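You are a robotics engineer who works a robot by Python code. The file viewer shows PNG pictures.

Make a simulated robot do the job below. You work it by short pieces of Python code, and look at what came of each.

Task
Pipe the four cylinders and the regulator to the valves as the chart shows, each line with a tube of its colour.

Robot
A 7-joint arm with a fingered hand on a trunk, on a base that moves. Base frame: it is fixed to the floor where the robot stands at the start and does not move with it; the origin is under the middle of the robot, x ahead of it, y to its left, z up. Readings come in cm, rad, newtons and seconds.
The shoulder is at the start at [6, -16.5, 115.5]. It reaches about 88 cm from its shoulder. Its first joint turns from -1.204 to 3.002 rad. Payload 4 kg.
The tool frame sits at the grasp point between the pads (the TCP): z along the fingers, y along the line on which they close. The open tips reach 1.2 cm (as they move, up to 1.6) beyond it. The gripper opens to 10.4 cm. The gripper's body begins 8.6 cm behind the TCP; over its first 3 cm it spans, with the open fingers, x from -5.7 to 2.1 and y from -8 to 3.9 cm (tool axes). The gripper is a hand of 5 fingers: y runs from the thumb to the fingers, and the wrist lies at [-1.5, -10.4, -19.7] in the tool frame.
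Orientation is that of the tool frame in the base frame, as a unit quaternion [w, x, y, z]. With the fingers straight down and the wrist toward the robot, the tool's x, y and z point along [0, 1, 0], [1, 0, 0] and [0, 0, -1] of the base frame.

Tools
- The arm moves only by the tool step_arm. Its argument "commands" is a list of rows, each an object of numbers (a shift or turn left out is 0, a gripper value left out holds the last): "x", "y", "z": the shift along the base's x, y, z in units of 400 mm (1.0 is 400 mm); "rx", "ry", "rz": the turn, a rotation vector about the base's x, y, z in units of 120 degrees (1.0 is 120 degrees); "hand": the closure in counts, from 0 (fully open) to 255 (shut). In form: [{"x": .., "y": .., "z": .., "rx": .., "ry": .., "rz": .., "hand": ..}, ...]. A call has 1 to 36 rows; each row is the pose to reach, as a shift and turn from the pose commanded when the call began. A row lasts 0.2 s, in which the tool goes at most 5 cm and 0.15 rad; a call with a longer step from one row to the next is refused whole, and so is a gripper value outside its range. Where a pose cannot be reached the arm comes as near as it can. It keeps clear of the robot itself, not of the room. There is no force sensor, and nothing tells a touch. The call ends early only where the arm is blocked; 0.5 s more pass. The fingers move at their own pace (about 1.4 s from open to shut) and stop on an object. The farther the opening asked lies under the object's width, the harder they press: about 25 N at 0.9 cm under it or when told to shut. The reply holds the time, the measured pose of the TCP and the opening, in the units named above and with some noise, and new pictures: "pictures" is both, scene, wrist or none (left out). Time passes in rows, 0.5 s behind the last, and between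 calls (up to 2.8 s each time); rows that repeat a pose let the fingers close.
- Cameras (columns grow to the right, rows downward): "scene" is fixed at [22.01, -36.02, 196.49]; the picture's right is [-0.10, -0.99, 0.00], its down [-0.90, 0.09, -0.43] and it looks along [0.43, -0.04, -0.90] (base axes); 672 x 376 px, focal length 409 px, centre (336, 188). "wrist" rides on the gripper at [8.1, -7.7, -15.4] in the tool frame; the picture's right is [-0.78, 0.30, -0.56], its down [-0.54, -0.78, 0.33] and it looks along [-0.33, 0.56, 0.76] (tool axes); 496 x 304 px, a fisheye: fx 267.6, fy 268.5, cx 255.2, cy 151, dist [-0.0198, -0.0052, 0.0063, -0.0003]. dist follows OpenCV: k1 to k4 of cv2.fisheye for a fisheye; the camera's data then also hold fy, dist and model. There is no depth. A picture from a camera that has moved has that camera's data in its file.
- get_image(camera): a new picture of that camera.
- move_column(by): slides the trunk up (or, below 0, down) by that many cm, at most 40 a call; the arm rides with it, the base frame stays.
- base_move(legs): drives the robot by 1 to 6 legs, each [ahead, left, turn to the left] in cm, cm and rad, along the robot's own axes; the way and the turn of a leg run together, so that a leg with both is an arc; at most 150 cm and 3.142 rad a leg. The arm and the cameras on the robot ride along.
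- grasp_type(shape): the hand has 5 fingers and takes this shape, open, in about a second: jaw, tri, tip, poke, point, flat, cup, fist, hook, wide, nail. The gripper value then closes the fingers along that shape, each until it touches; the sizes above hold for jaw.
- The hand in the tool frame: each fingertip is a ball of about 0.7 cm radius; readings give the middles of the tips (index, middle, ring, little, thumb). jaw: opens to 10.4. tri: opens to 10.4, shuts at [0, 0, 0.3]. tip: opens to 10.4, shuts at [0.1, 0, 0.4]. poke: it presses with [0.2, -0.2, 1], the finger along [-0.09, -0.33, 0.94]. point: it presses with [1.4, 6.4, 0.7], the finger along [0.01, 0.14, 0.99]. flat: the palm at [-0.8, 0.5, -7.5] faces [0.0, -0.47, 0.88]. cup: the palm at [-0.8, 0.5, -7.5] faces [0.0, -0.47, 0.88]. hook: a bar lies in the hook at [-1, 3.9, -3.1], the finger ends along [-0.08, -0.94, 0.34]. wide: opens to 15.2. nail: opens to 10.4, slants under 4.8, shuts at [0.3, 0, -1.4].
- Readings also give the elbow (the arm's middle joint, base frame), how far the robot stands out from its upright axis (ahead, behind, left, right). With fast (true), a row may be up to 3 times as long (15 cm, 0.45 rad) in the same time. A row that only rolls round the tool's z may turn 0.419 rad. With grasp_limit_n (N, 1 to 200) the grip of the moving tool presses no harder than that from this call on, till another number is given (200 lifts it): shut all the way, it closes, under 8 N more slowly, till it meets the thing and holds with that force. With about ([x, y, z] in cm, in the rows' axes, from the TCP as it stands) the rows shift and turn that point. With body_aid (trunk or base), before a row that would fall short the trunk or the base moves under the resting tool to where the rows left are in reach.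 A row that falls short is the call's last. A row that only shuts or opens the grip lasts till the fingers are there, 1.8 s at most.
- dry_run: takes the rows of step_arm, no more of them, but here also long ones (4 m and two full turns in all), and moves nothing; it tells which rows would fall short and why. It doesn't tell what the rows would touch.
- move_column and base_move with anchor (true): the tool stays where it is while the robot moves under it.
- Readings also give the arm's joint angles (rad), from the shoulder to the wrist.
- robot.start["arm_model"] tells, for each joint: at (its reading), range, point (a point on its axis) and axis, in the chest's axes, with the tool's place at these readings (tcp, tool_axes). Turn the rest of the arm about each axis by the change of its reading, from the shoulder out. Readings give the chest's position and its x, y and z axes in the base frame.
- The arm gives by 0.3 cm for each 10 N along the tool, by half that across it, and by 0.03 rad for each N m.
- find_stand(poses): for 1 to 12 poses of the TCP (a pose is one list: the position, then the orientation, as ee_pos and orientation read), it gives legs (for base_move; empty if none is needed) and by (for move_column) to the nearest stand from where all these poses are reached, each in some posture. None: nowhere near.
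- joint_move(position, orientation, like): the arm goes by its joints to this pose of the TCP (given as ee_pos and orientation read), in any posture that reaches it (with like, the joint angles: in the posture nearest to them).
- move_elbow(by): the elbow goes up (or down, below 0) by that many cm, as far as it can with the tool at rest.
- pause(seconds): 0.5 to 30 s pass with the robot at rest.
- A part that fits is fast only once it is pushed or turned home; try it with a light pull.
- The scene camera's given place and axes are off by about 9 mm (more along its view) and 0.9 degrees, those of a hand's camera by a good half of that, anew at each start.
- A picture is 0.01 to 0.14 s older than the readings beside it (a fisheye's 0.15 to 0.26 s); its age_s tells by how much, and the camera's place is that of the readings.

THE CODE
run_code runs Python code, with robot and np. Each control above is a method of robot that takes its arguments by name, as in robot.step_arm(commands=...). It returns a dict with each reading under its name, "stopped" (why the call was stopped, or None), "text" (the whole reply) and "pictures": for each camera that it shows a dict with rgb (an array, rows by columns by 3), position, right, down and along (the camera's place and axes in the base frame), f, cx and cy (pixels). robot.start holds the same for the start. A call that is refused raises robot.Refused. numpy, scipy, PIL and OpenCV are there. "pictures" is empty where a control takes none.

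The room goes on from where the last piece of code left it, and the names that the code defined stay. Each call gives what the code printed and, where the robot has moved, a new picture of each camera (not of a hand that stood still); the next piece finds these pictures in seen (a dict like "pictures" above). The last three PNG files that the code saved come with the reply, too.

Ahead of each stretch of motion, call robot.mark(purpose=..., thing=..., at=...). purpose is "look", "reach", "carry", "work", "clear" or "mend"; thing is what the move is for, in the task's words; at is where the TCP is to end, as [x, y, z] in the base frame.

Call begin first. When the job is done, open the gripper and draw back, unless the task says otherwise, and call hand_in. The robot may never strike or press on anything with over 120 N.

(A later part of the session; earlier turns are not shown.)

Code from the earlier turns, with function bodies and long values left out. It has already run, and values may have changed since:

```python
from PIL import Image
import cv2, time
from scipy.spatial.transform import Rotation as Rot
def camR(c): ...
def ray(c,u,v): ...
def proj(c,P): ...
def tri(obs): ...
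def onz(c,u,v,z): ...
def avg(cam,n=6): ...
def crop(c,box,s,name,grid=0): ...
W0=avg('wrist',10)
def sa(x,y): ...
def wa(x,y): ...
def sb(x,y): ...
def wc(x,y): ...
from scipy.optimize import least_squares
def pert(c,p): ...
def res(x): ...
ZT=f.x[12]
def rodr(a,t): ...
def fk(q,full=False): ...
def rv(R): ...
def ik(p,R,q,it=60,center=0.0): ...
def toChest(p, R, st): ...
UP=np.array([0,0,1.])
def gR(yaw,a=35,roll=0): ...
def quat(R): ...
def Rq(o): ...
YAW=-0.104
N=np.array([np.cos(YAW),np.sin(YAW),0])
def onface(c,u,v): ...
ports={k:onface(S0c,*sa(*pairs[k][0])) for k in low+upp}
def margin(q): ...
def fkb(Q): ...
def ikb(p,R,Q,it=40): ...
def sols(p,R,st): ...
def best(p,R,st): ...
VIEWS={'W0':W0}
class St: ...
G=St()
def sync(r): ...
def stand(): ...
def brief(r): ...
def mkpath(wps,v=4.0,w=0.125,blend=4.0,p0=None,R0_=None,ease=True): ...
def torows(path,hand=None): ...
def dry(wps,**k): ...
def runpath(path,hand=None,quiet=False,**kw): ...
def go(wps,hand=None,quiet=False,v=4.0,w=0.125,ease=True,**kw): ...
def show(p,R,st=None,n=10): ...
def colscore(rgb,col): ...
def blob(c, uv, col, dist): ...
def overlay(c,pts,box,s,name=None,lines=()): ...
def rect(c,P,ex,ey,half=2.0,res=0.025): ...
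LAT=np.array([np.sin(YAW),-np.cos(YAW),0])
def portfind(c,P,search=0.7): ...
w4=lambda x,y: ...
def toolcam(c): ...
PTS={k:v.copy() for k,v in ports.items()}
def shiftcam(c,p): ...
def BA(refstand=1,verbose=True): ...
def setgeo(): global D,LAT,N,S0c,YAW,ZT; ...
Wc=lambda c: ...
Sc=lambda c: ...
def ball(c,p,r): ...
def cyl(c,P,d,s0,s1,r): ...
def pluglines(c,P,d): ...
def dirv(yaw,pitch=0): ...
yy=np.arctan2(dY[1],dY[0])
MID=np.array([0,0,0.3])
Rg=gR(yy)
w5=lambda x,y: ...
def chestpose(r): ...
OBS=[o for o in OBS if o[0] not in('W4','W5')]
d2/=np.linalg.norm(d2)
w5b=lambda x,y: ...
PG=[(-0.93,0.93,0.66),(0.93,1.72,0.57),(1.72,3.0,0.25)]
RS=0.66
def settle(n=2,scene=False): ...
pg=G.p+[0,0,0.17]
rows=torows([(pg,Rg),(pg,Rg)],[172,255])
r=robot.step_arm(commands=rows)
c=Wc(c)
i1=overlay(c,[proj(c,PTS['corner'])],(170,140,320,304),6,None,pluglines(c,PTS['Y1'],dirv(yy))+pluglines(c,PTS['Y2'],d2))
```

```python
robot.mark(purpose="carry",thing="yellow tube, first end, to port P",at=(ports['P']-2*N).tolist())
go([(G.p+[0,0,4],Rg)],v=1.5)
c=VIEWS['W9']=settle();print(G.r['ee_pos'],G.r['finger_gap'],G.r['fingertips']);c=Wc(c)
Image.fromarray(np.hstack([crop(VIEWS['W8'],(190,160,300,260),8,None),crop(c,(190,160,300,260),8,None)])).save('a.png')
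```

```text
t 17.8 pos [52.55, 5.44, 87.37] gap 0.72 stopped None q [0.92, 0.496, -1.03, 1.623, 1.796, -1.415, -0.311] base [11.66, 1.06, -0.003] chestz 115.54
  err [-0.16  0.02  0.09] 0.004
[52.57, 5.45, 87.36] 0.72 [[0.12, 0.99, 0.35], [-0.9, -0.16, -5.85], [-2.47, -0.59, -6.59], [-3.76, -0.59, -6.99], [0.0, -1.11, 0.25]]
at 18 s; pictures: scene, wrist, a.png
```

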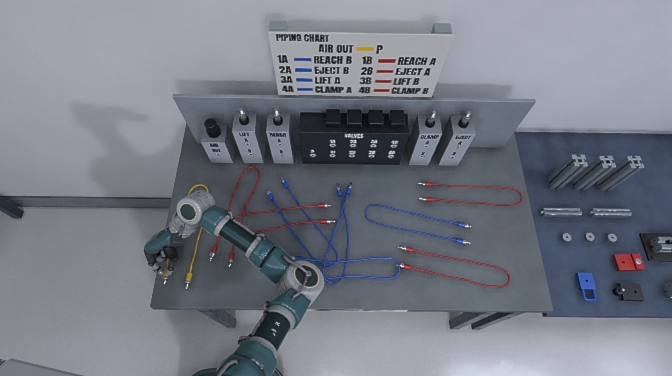

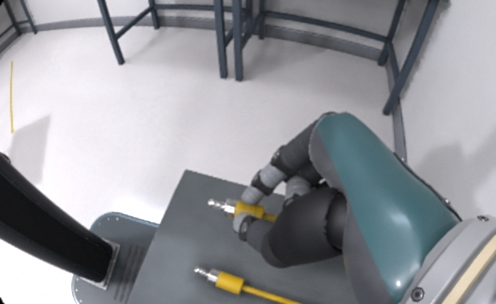

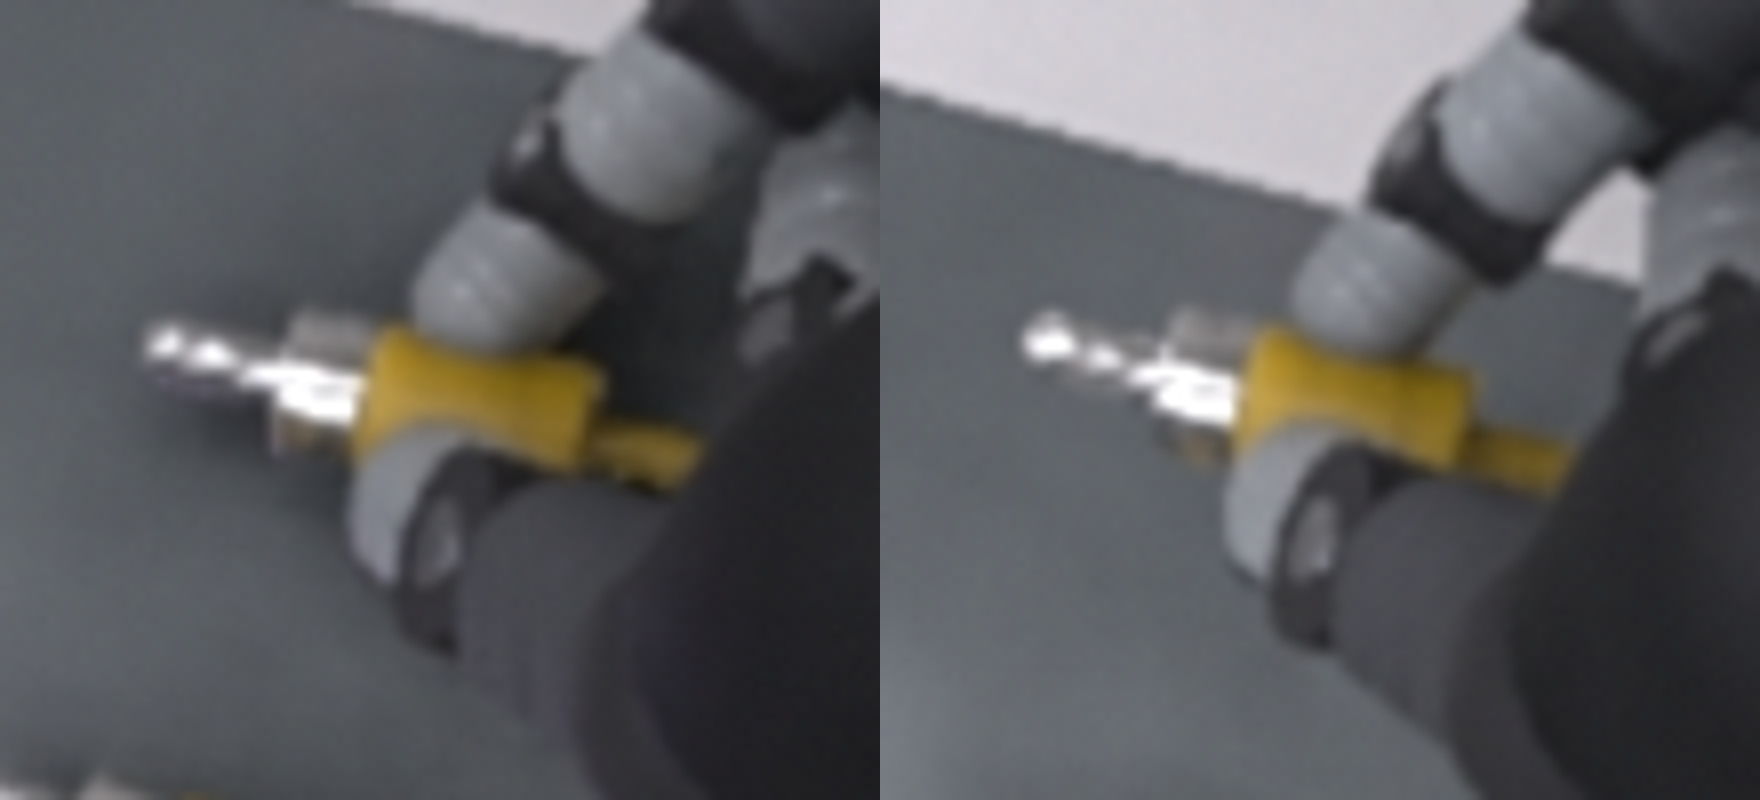

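```python
for vn in ['W6','W7','W8']:
    c=Wc(VIEWS[vn]);OBS.append((vn,'Y2',blob(c,proj(c,PTS['Y2']),'Y',19),.25))
    if vn!='W8':OBS.append((vn,'Y1',blob(c,proj(c,PTS['Y1']),'Y',19),.25))
pre=ports['P']-9*N+[0,0,1.0]
wp=[(np.array([59,-6,94.]),gR(np.radians(115))),(np.array([68,-26,94.]),gR(np.radians(40))),(pre,gR(YAW))]
dry(wp+[(ports['P']-1.7*N,gR(YAW))])
```

```text
29 rows: every row is in reach
fingertips at the last pose, as now bent (base frame): [[83.1, -37.0, 87.7], [78.8, -35.3, 92.2], [77.2, -34.9, 91.9], [76.0, -34.7, 91.5], [83.2, -34.9, 87.8]]
at 18 s; pictures: scene, wrist
```

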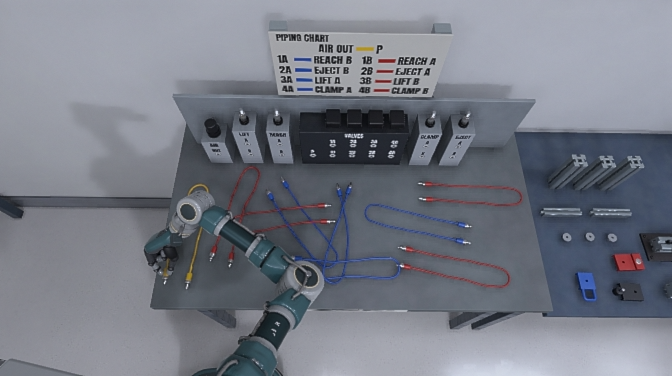

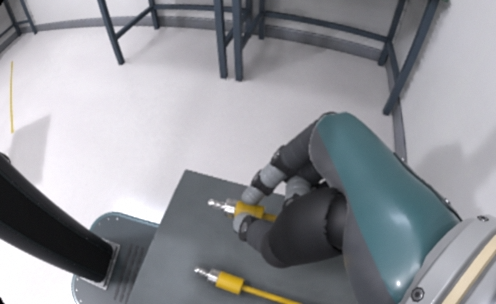

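```python
go(wp)
c=VIEWS['W10']=settle();print(G.r['ee_pos'],G.r['finger_gap'],G.r['fingertips']);c=Wc(c)
overlay(c,[proj(c,p) for p in ports.values()],(0,0,496,304),3,'a.png')
Image.fromarray(np.hstack([crop(VIEWS['W9'],(190,160,300,260),8,None),crop(c,(190,160,300,260),8,None)])).save('b.png')
```

```text
t 24.2 pos [75.68, -35.34, 88.89] gap 0.0 stopped None q [0.799, 0.796, -0.773, 1.63, 0.19, -1.709, 2.297] base [11.66, 1.06, -0.003] chestz 115.44
  err [ 0.02 -0.13 -0.03] 0.005
[75.71, -35.3, 88.9] 0.0 [[0.18, 0.22, 0.23], [-0.9, -0.16, -5.85], [-2.48, -0.54, -6.52], [-3.68, -0.54, -7.02], [-0.48, -0.33, 0.2]]
at 25 s; pictures: scene, wrist, a.png, b.png
```

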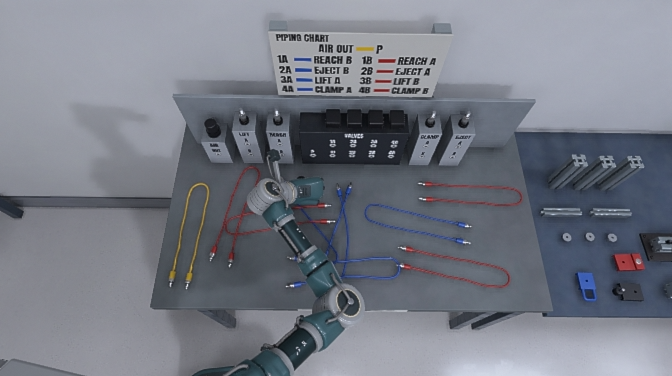

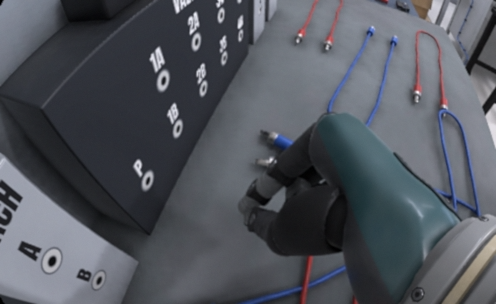

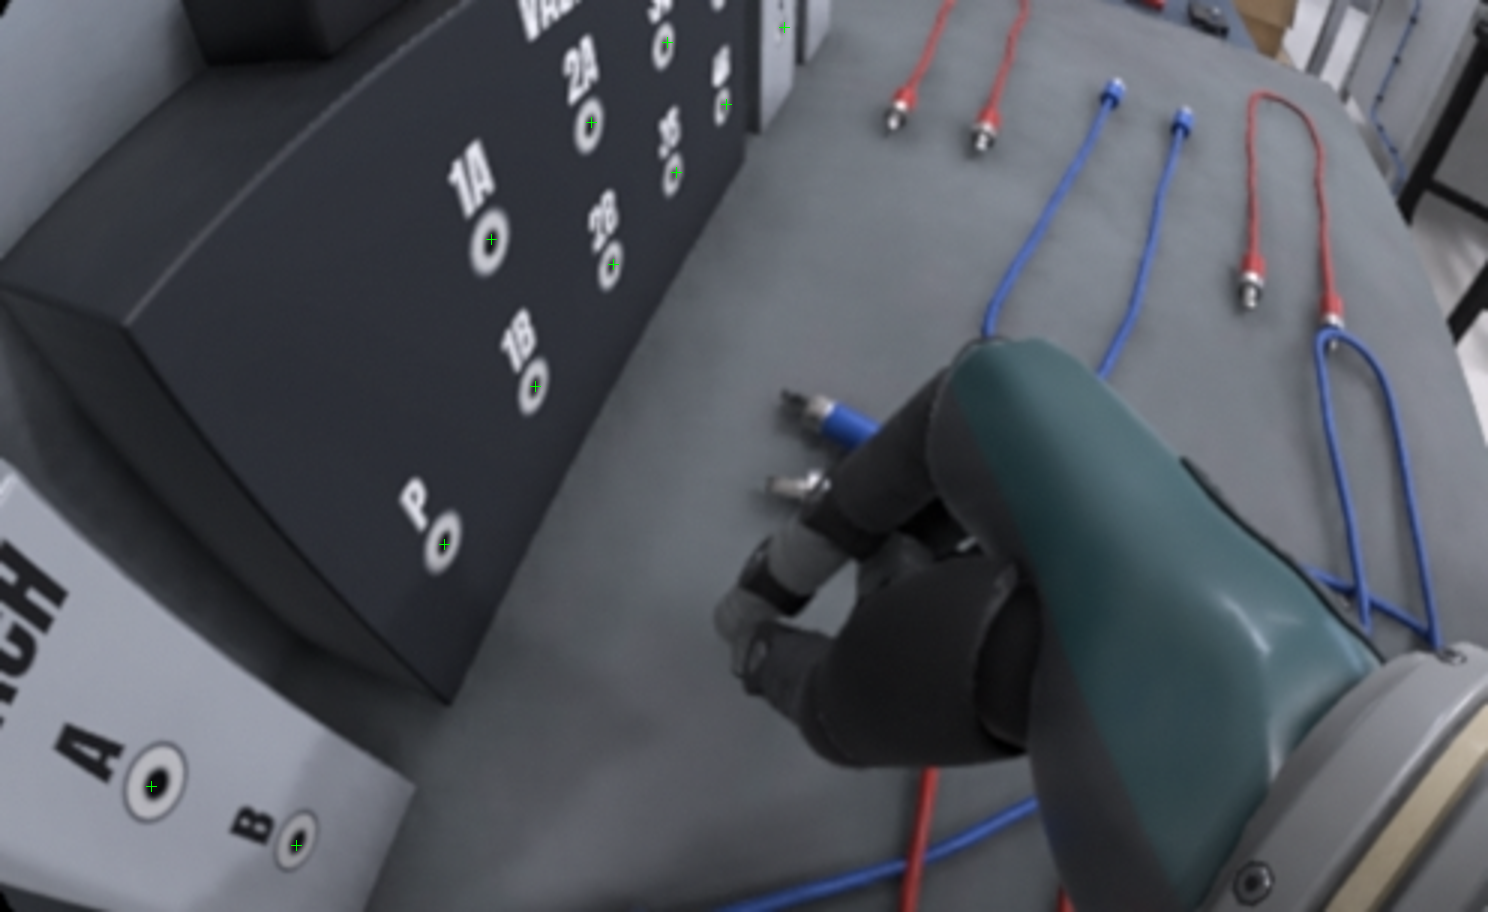

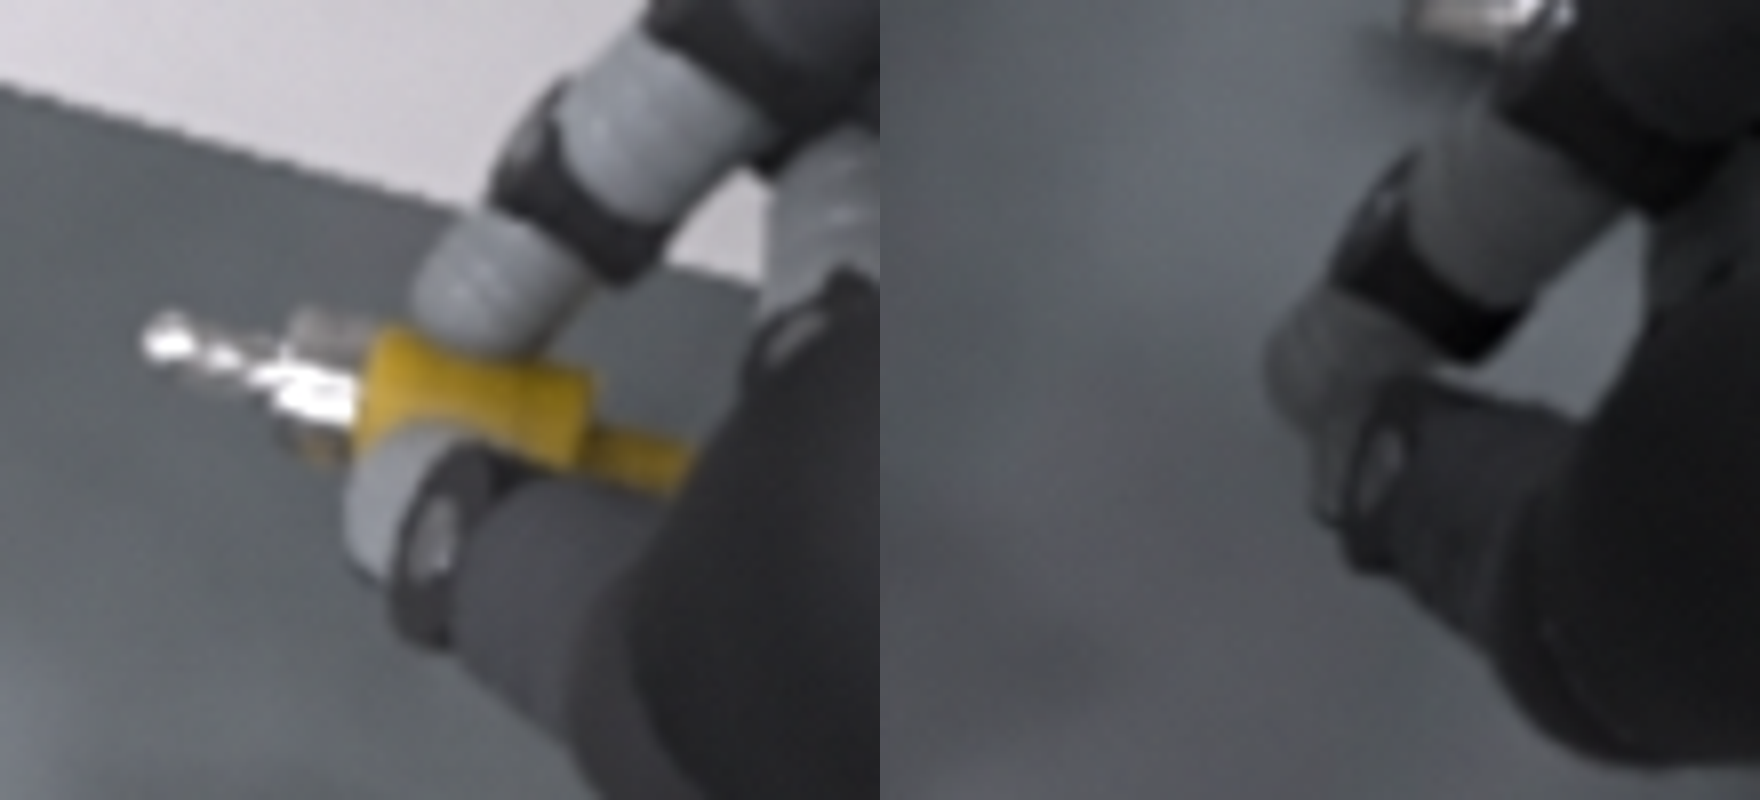

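```python
c=Wc(VIEWS['W10'])
for k in ['RA','RB','P','1A','1B','2A','2B','3A','3B','4B']:
    uv,sc,dd=portfind(c,ports[k],0.5);print(k,round(sc),np.array(dd));OBS.append(('W10',k,uv,.25))
for k in ['R4a','R4b','B4a','B4b','R3a']:
    uv=blob(c,proj(c,PTS[k]),k[0],np.linalg.norm(PTS[k]-c['position']));print(k,uv-proj(c,PTS[k]));OBS.append(('W10',k,uv,.6))
ff=BA()
for v,n,uv,sg in OBS:
    c=Sc(VIEWS[v]) if v[0]=='S' else Wc(VIEWS[v]);e=proj(c,PTS[n])-uv
    if np.abs(e).max()>0.8:print(v,n,e)
for k in ['Y1','Y2','corner','P','1B','2B','3B','4B','AIR']:print(k,PTS[k])
c=Wc(VIEWS['W10'])
Image.fromarray(np.hstack([rect(c,ports[k],LAT,-UP,2,0.0125) for k in ['RA','RB','P','1A','1B']])).save('a.png')
crop(avg('scene',3),(150,170,260,300),8,'b.png')
```

```text
RA 92 [0.1 0.1]
RB 65 [ 0.12 -0.03]
P 70 [ 0.03 -0.05]
1A 81 [-0.05  0.08]
1B 62 [-0.05 -0.08]
2A 67 [-0.12  0.05]
2B 50 [-0.18 -0.1 ]
3A 49 [-0.25  0.05]
3B 34 [-0.28 -0.1 ]
4B 23 [-0.4 -0.1]
R4a [-1.2  -1.17]
R4b [-0.69 -0.98]
B4a [-1.4  -0.02]
B4b [-1.33 -0.24]
R3a [-1.9 -1.6]
cost 27.3 n 181
scene [0.15, 0.369, -0.04, -0.003, 0.008, -0.017] +- [0.448, 0.493, 0.201, 0.004, 0.004, 0.002]
wrist [0.498, -0.586, 0.042, -0.001, -0.003, -0.001] +- [0.06, 0.124, 0.16, 0.002, 0.002, 0.002]
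geo [82.336, 87.531, 93.51, -0.099, 87.93] +- [0.235, 0.222, 0.214, 0.002, 0.072]
stands [0.01, -0.025, 0.003] +- [0.117, 0.132, 0.002]
views {'W5b': [0.02, -0.009, -0.004, 0.0, 0.001, -0.001], 'W6': [-0.004, -0.009, 0.005, 0.0, -0.0, 0.0], 'W7': [0.007, 0.012, 0.001, -0.001, 0.0, -0.0], 'W8': [-0.021, 0.004, -0.004, -0.0, -0.001, 0.0]}
S0 corner [-0.34 -1.63]
W10 R4a [0.43 0.91]
W10 R3a [0.79 1.09]
Y1 [52.55  5.54 83.02]
Y2 [51.76  0.42 83.  ]
corner [44.68 10.49 82.33]
P [ 84.78 -36.26  87.53]
1B [ 84.19 -42.21  87.53]
2B [ 83.61 -48.13  87.53]
3B [ 83.01 -54.08  87.53]
4B [ 82.42 -60.    87.53]
AIR [87.61 -7.48 87.53]
at 25 s; pictures: a.png, b.png
```

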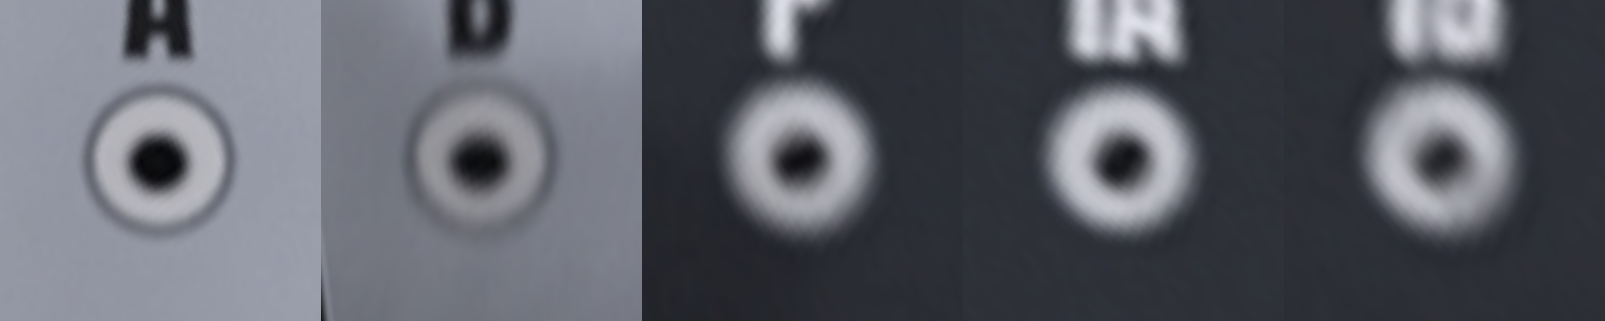

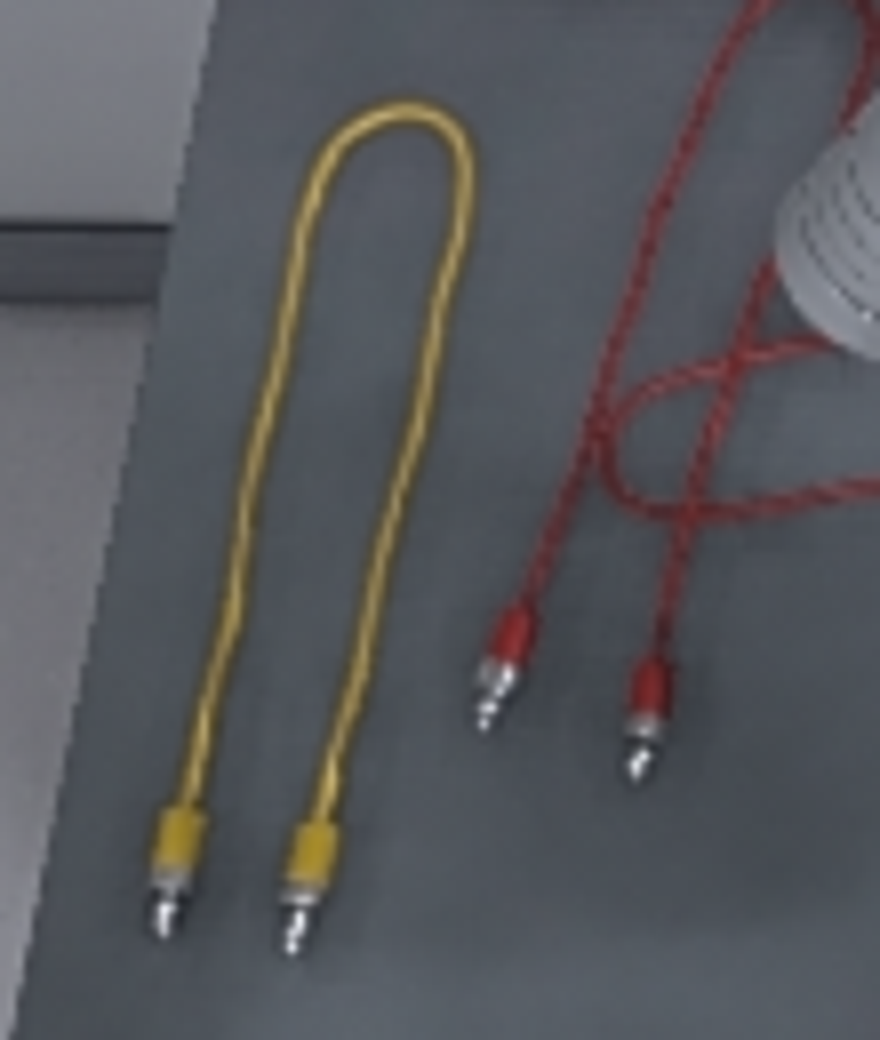

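```python
def edges_fit(c,P,d,col,free,prior=None,show=False):
    pass
a=VIEWS['W8']['rgb'];b=VIEWS['W9']['rgb']
def up(x,box=(200,180,290,245),s=10): return np.array(Image.fromarray(x).crop(box).resize(((box[2]-box[0])*s,(box[3]-box[1])*s),Image.BICUBIC))
A=colscore(up(a),'Y');B=colscore(up(b),'Y');A/=np.percentile(A,97);B/=np.percentile(B,97)
im=up(b).copy()
for M,cl in((A,(255,0,0)),(B,(0,255,0))):
    cs,_=cv2.findContours((M>0.45).astype(np.uint8),cv2.RETR_LIST,cv2.CHAIN_APPROX_NONE);cv2.drawContours(im,cs,-1,cl,1)
tc=Wc(toolcam(W0));dT=np.array([np.cos(np.radians(35)),0,np.sin(np.radians(35))]);uT=np.array([np.sin(np.radians(35)),0,-np.cos(np.radians(35))])
yT=np.array([0,1.,0])
d9=dT*np.cos(.05)-yT*np.sin(.05)
i2=overlay(VIEWS['W9'],[],(200,180,290,245),10,None,pluglines(tc,np.array([0.06,-0.05,0.3])-0.35*uT-0.1*dT,d9)+[ball(tc,np.array([0.12,0.99,0.35]),.7),ball(tc,np.array([0,-1.11,0.25]),.8)])
Image.fromarray(np.hstack([im,np.array(i2)])).save('a.png')
```

```text
at 25 s; pictures: a.png
```

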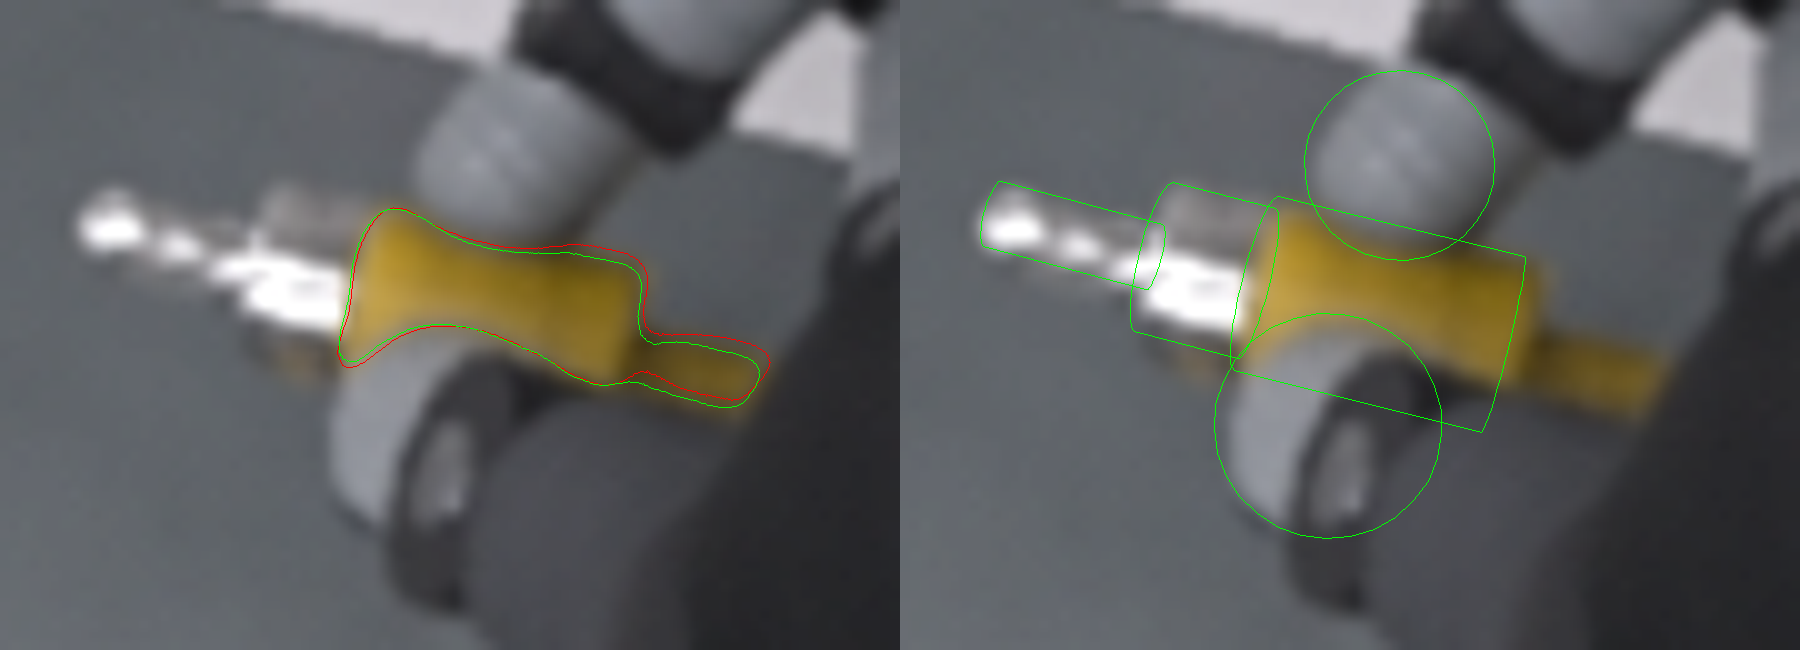

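```python
OBS=[o for o in OBS if not(o[0]=='W8' and o[1]=='Y1')]
S2=avg('scene',4);c=Sc(S2);uv=blob(c,np.array([171.8,274.6]),'Y',120);pY=onz(c,*uv,ZT+RS);tipY=onz(c,150+163/8-.5,170+938/8-.5,ZT+RS);yy=np.arctan2(*(tipY-pY)[[1,0]]);print(pY,np.degrees(yy))
robot.mark(purpose="mend",thing="yellow tube, first end, slipped from the pinch",at=pY.tolist())
r=robot.grasp_type(shape='nail');print(r['text']);G.r=r
TILT=30
wp=[(np.array([68,-24,94.]),gR(np.radians(45),TILT)),(np.array([58,-5,92.]),gR(np.radians(120),TILT)),(pY+[0,0,3.2],gR(yy,TILT))]
dry(wp+[(pY,gR(yy,TILT))])
c=settle();crop(c,(170,110,330,304),5,'a.png')
```

```text
[52.75  5.11 83.  ] 175.4706464747648
t: 25.6
ee_pos: [75.71, -35.3, 88.9]
orientation: [0.014, 0.953, -0.047, 0.3]
finger_gap: 9.59
shape: nail
fingertips: [[-0.02, 4.79, 0.46], [-0.96, -0.28, -5.07], [-2.52, -0.67, -5.86], [-3.71, -0.68, -6.54], [0.05, -5.24, 0.4]]
joint angles: [0.801, 0.794, -0.775, 1.628, 0.192, -1.709, 2.293]
elbow: [36.41, -38.85, 99.29]
trunk travel left (down, up): [-65.0, 26.0]
robot x, y, heading: [11.66, 1.06, -0.003]
stands out: [66.0, 24.0, 24.0, 48.2]
chest position: [12.07, 0.57, 115.44]
chest axes: [[1.0, -0.002, -0.0026], [0.0021, 1.0, 0.0031], [0.0026, -0.0031, 1.0]]
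28 rows: would fall short: row 27 (row 27: the arm would meet the robot's body; short by 1.2 cm and 3.403 rad; another posture of the arm reaches the last pose; with body_aid the robot looks for a place from which the rows are in reach)
fingertips at the last pose, as now bent (base frame): [[53.1, 10.9, 82.7], [55.8, 4.5, 86.6], [57.7, 4.0, 86.8], [59.1, 3.9, 86.7], [52.2, -0.7, 82.8]]
at 27 s; pictures: scene, wrist, a.png
```

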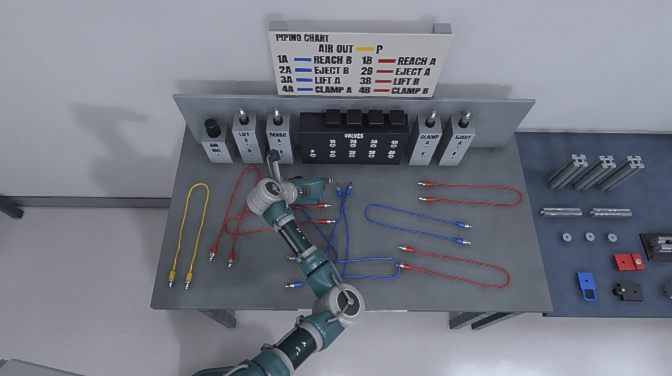

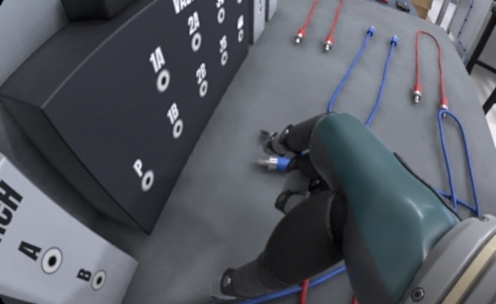

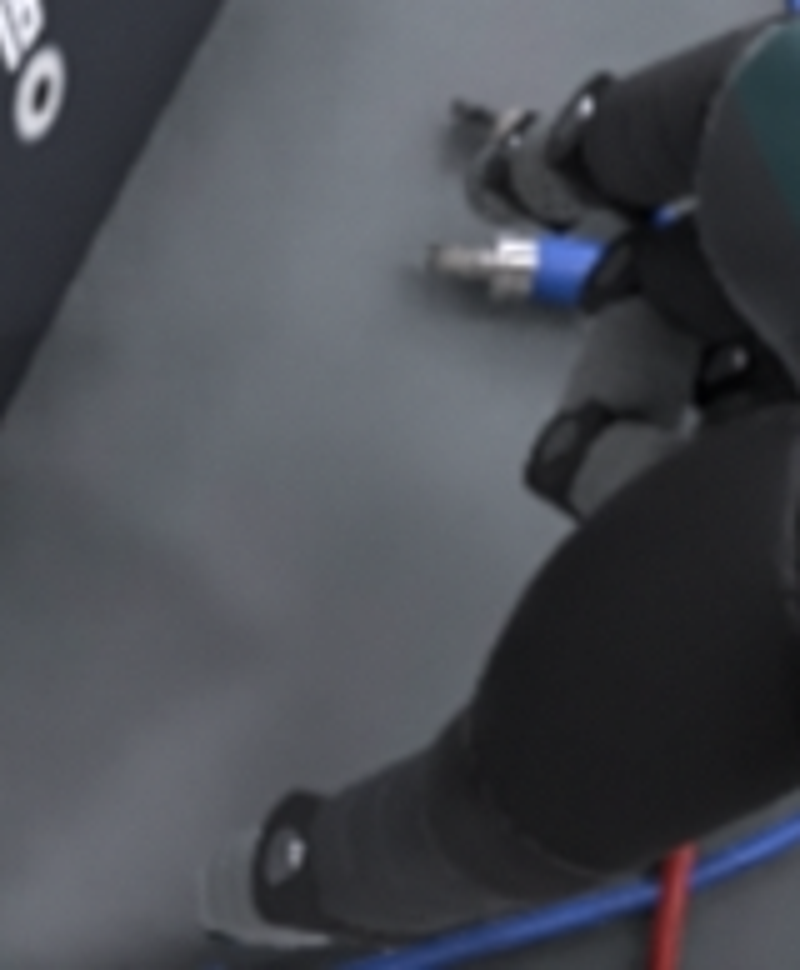

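```python
def torows(path,hand=None):
    rows=[];prev=np.zeros(3)
    for i,(p,R) in enumerate(path):
        s=(p-G.p)/40;t=Rot.from_matrix(R@G.R.T).as_rotvec();n=np.linalg.norm(t)
        if n>1:
            t2=t*(1-2*np.pi/n)
            if np.linalg.norm(t2-prev)<np.linalg.norm(t-prev):t=t2
        prev=t
        d=dict(zip(['x','y','z','rx','ry','rz'],map(float,np.r_[s,t/(2*np.pi/3)])))
        if hand is not None:
            h=hand[i] if isinstance(hand,(list,np.ndarray)) else hand
            d['hand']=int(h)
        rows.append(d)
    return rows
r=dry(wp+[(pY,gR(yy,TILT))])
if 'every row' in r['text']:
    go(wp,hand=195)
    c=VIEWS['W11']=settle();print(G.r['finger_gap'],G.r['fingertips']);crop(c,(190,140,320,270),8,'a.png')
    crop(avg('scene',4),(130,215,220,300),10,'b.png')
```

```text
28 rows: every row is in reach
fingertips at the last pose, as now bent (base frame): [[53.1, 10.9, 82.8], [55.8, 4.5, 86.6], [57.6, 4.0, 86.6], [58.9, 3.8, 86.6], [52.2, -0.8, 82.9]]
t 35.2 pos [52.78, 5.26, 86.09] gap 2.45 stopped None q [0.93, 0.51, -1.066, 1.646, 1.756, -1.384, -0.374] base [11.66, 1.06, -0.003] chestz 115.63
  err [ 0.03  0.15 -0.11] 0.006
2.45 [[0.29, 2.05, -1.18], [-0.84, -0.33, -4.67], [-2.53, -0.67, -5.51], [-3.61, -0.83, -6.21], [0.15, -2.01, -1.45]]
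at 36 s; pictures: scene, wrist, a.png, b.png
```

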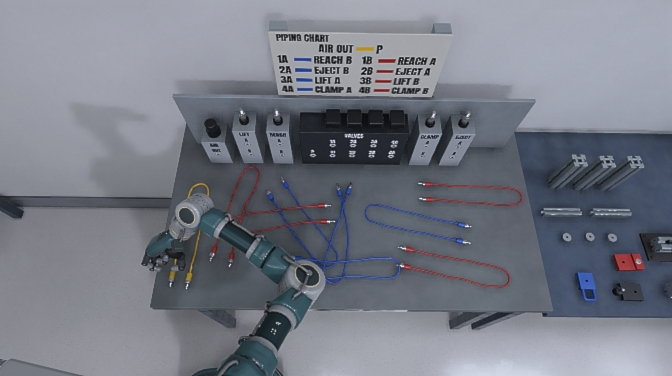

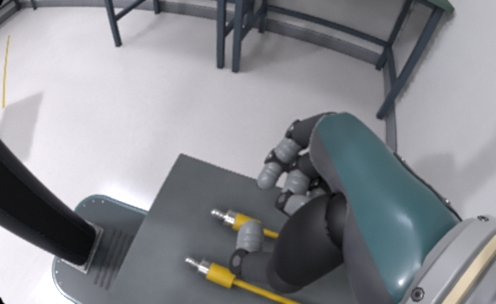

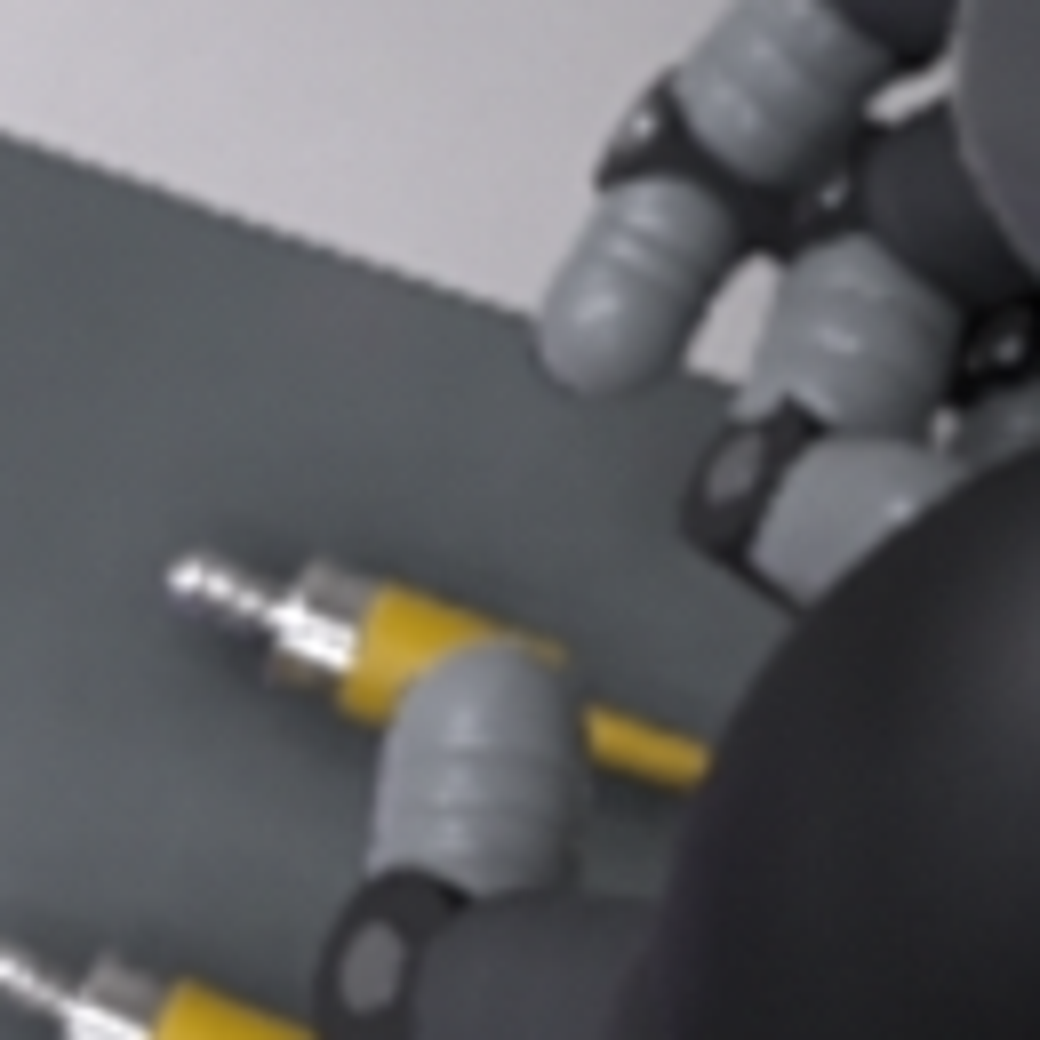

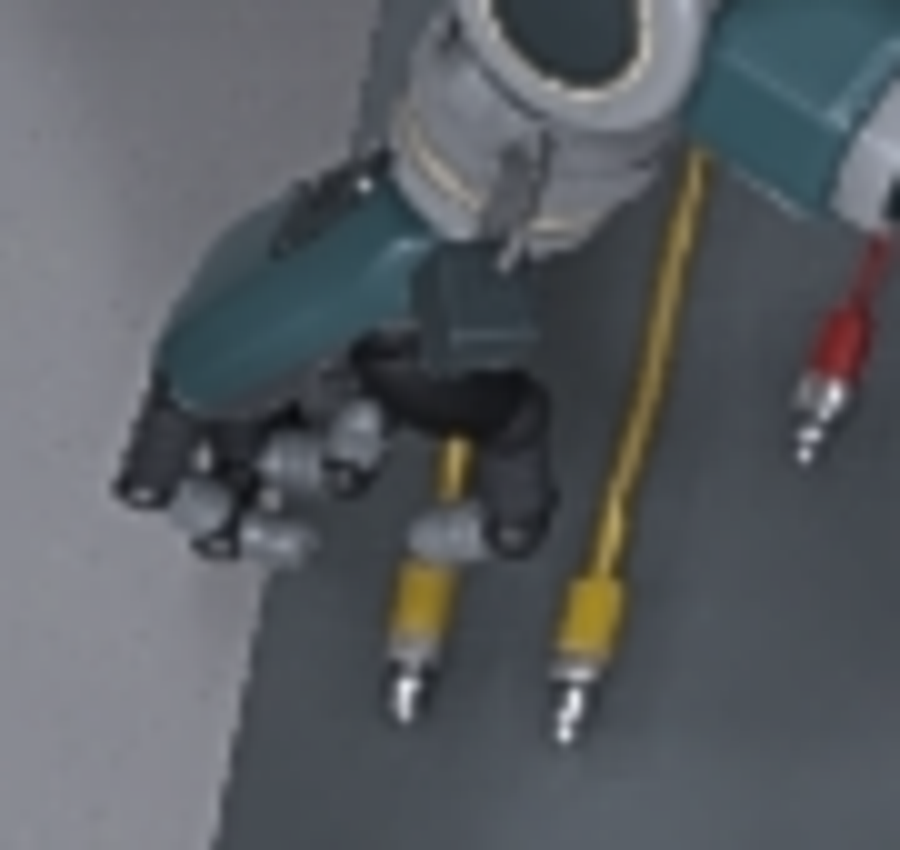

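```python
def render(c,polys,box,s=4):
    m=np.zeros(((box[3]-box[1])*s,(box[2]-box[0])*s),np.uint8)
    for p in polys: cv2.fillConvexPoly(m,np.round(((p-box[:2]+.5)*s-.5)*16).astype(np.int32),255,cv2.LINE_AA,4)
    m=cv2.resize(m.astype(np.float32)/255,(box[2]-box[0],box[3]-box[1]),interpolation=cv2.INTER_AREA)
    return cv2.GaussianBlur(m,(0,0),0.9)
def colmask(rgb,col):
    a=rgb.astype(float);return colscore(rgb,col)/(a.mean(2)+25)
def fitplug(c,col,P,yaw,z=None,ignore=(),tip=None):
    z=P[2] if z is None else z
    uv=proj(c,P);h=int(3.3*c['f']/np.linalg.norm(P-c['position']))+3
    box=np.array([max(0,int(uv[0])-h),max(0,int(uv[1])-h),min(c['rgb'].shape[1],int(uv[0])+h),min(c['rgb'].shape[0],int(uv[1])+h)])
    sc=colmask(c['rgb'][box[1]:box[3],box[0]:box[2]],col);bg=np.median(sc);sc=np.clip((sc-bg)/(0.85*(np.percentile(sc,97.5)-bg)),0,1)
    wgt=1-np.clip(2*render(c,list(ignore),box),0,1) if len(ignore) else 1
    def res(x):
        Q=np.array([x[0],x[1],z]);d=dirv(x[2])
        m=render(c,[cyl(c,Q,d,*PG[0]),cyl(c,Q,d,-1.8,-0.9,0.22)],box)
        r=((m-sc)*wgt).ravel()
        if tip is not None:r=np.r_[r,3*(proj(c,Q+PG[2][1]*d)-tip)]
        return r
    best=None
    for dx,dy in[(0,0),(.5,0),(-.5,0),(0,.5),(0,-.5)]:
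        x0=np.r_[P[0]+dx,P[1]+dy,yaw]
        o=least_squares(lambda u:res(x0+(u-1)*[1,1,1]),np.ones(3),diff_step=0.02,max_nfev=25)
        if best is None or o.cost<best[0]:best=(o.cost,x0+o.x-1)
    return np.r_[best[1][:2],z],best[1][2]
def fingerpolys(c):
    tc=Wc(toolcam(W0));ft=np.array(G.r['fingertips']);out=[]
    for i,dv in((0,[0,2.2,-1.2]),(4,[0,-2.2,-1.2])):
        pts=np.r_[ball(tc,ft[i],.85),ball(tc,ft[i]+dv,1.1)].astype(np.float32);out.append(cv2.convexHull(pts)[:,0])
    return out
ZP=82.72
c=Wc(VIEWS['W11']);pY,yy=fitplug(c,'Y',np.r_[pY[:2],ZP],yy,ignore=fingerpolys(c));print(pY,np.degrees(yy))
i1=overlay(c,[],(190,160,300,270),7,None,pluglines(c,pY,dirv(yy)))
NM=np.array([0.22,0.02,-1.31])
Rg=gR(yy,TILT);pg=np.r_[pY[:2],82.95]-Rg@NM;print(pg)
go([(pg+[0,0,1.2],Rg,2.5),(pg,Rg,0.8)])
c=VIEWS['W12']=settle();print(G.r['ee_pos'],G.r['finger_gap'],G.r['fingertips']);c=Wc(c)
i2=overlay(c,[],(205,150,315,260),7,None,pluglines(c,pY,dirv(yy)))
Image.fromarray(np.hstack([i1,i2])).save('a.png')
```

```text
[52.63  5.14 82.72] 172.9382639497261
[52.17  5.18 81.71]
t 37.0 pos [52.41, 5.22, 82.3] gap 2.44 stopped None q [0.866, 0.518, -1.087, 1.632, 1.696, -1.321, -0.396] base [11.66, 1.06, -0.003] chestz 115.49
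  err [0.24 0.04 0.59] 0.008
[52.4, 5.19, 82.29] 2.4 [[0.29, 2.05, -1.18], [-0.84, -0.33, -4.67], [-2.53, -0.67, -5.51], [-3.61, -0.83, -6.21], [0.41, -1.99, -1.52]]
at 37 s; pictures: scene, wrist, a.png
```

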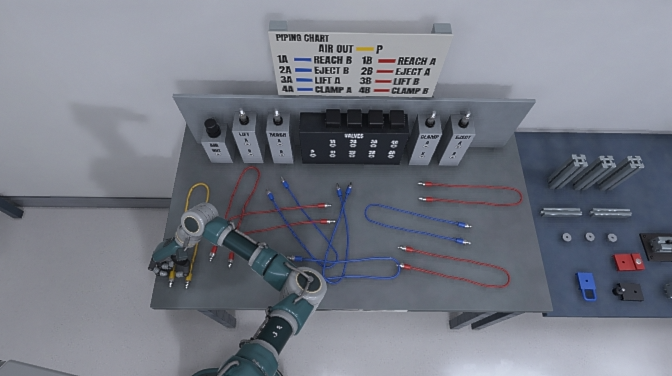

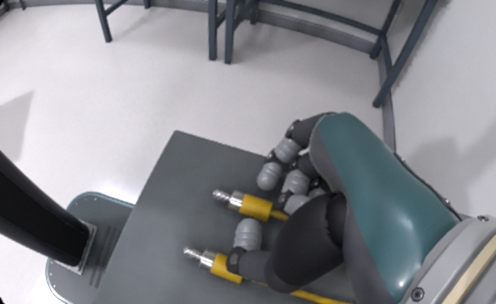

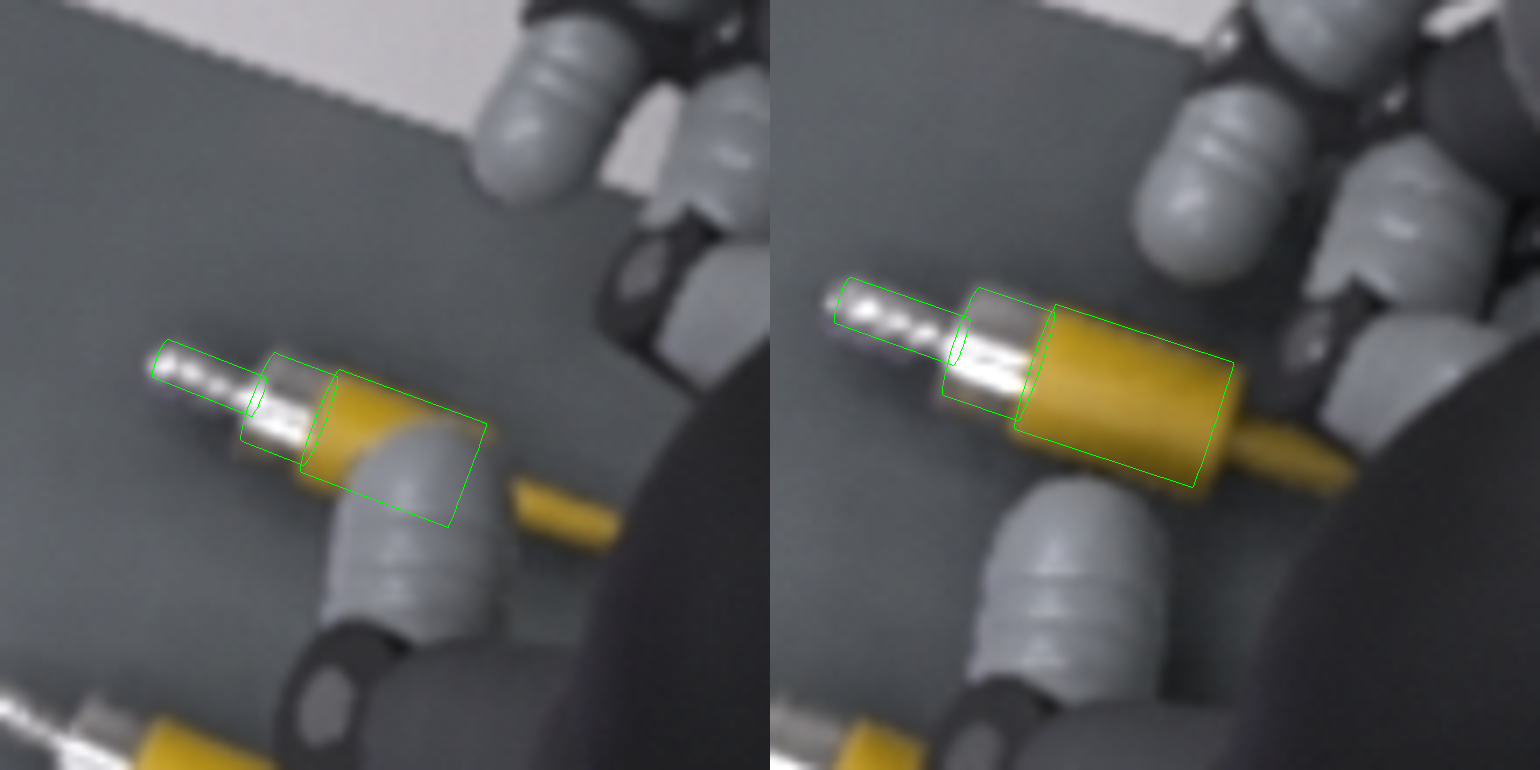

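```python
c=Wc(VIEWS['W12'])
i1=overlay(c,[],(170,140,350,304),5,None,pluglines(c,np.r_[PTS['Y2'][:2],82.9],d2))
i2=crop(avg('scene',4),(135,215,217,297),10,None)
Image.fromarray(np.hstack([i1,i2])).save('a.png')
go([(G.p+[0,0,0.6],Rg)],ease=False);print(G.r['fingertips'])
```

```text
t 38.2 pos [52.2, 5.15, 82.57] gap 2.44 stopped None q [0.866, 0.522, -1.086, 1.644, 1.696, -1.319, -0.386] base [11.66, 1.06, -0.003] chestz 115.46
  err [ 0.03 -0.03  0.26] 0.007
[[0.29, 2.05, -1.18], [-0.84, -0.33, -4.67], [-2.53, -0.67, -5.51], [-3.61, -0.83, -6.21], [0.08, -1.96, -1.53]]
at 38 s; pictures: scene, wrist, a.png
```

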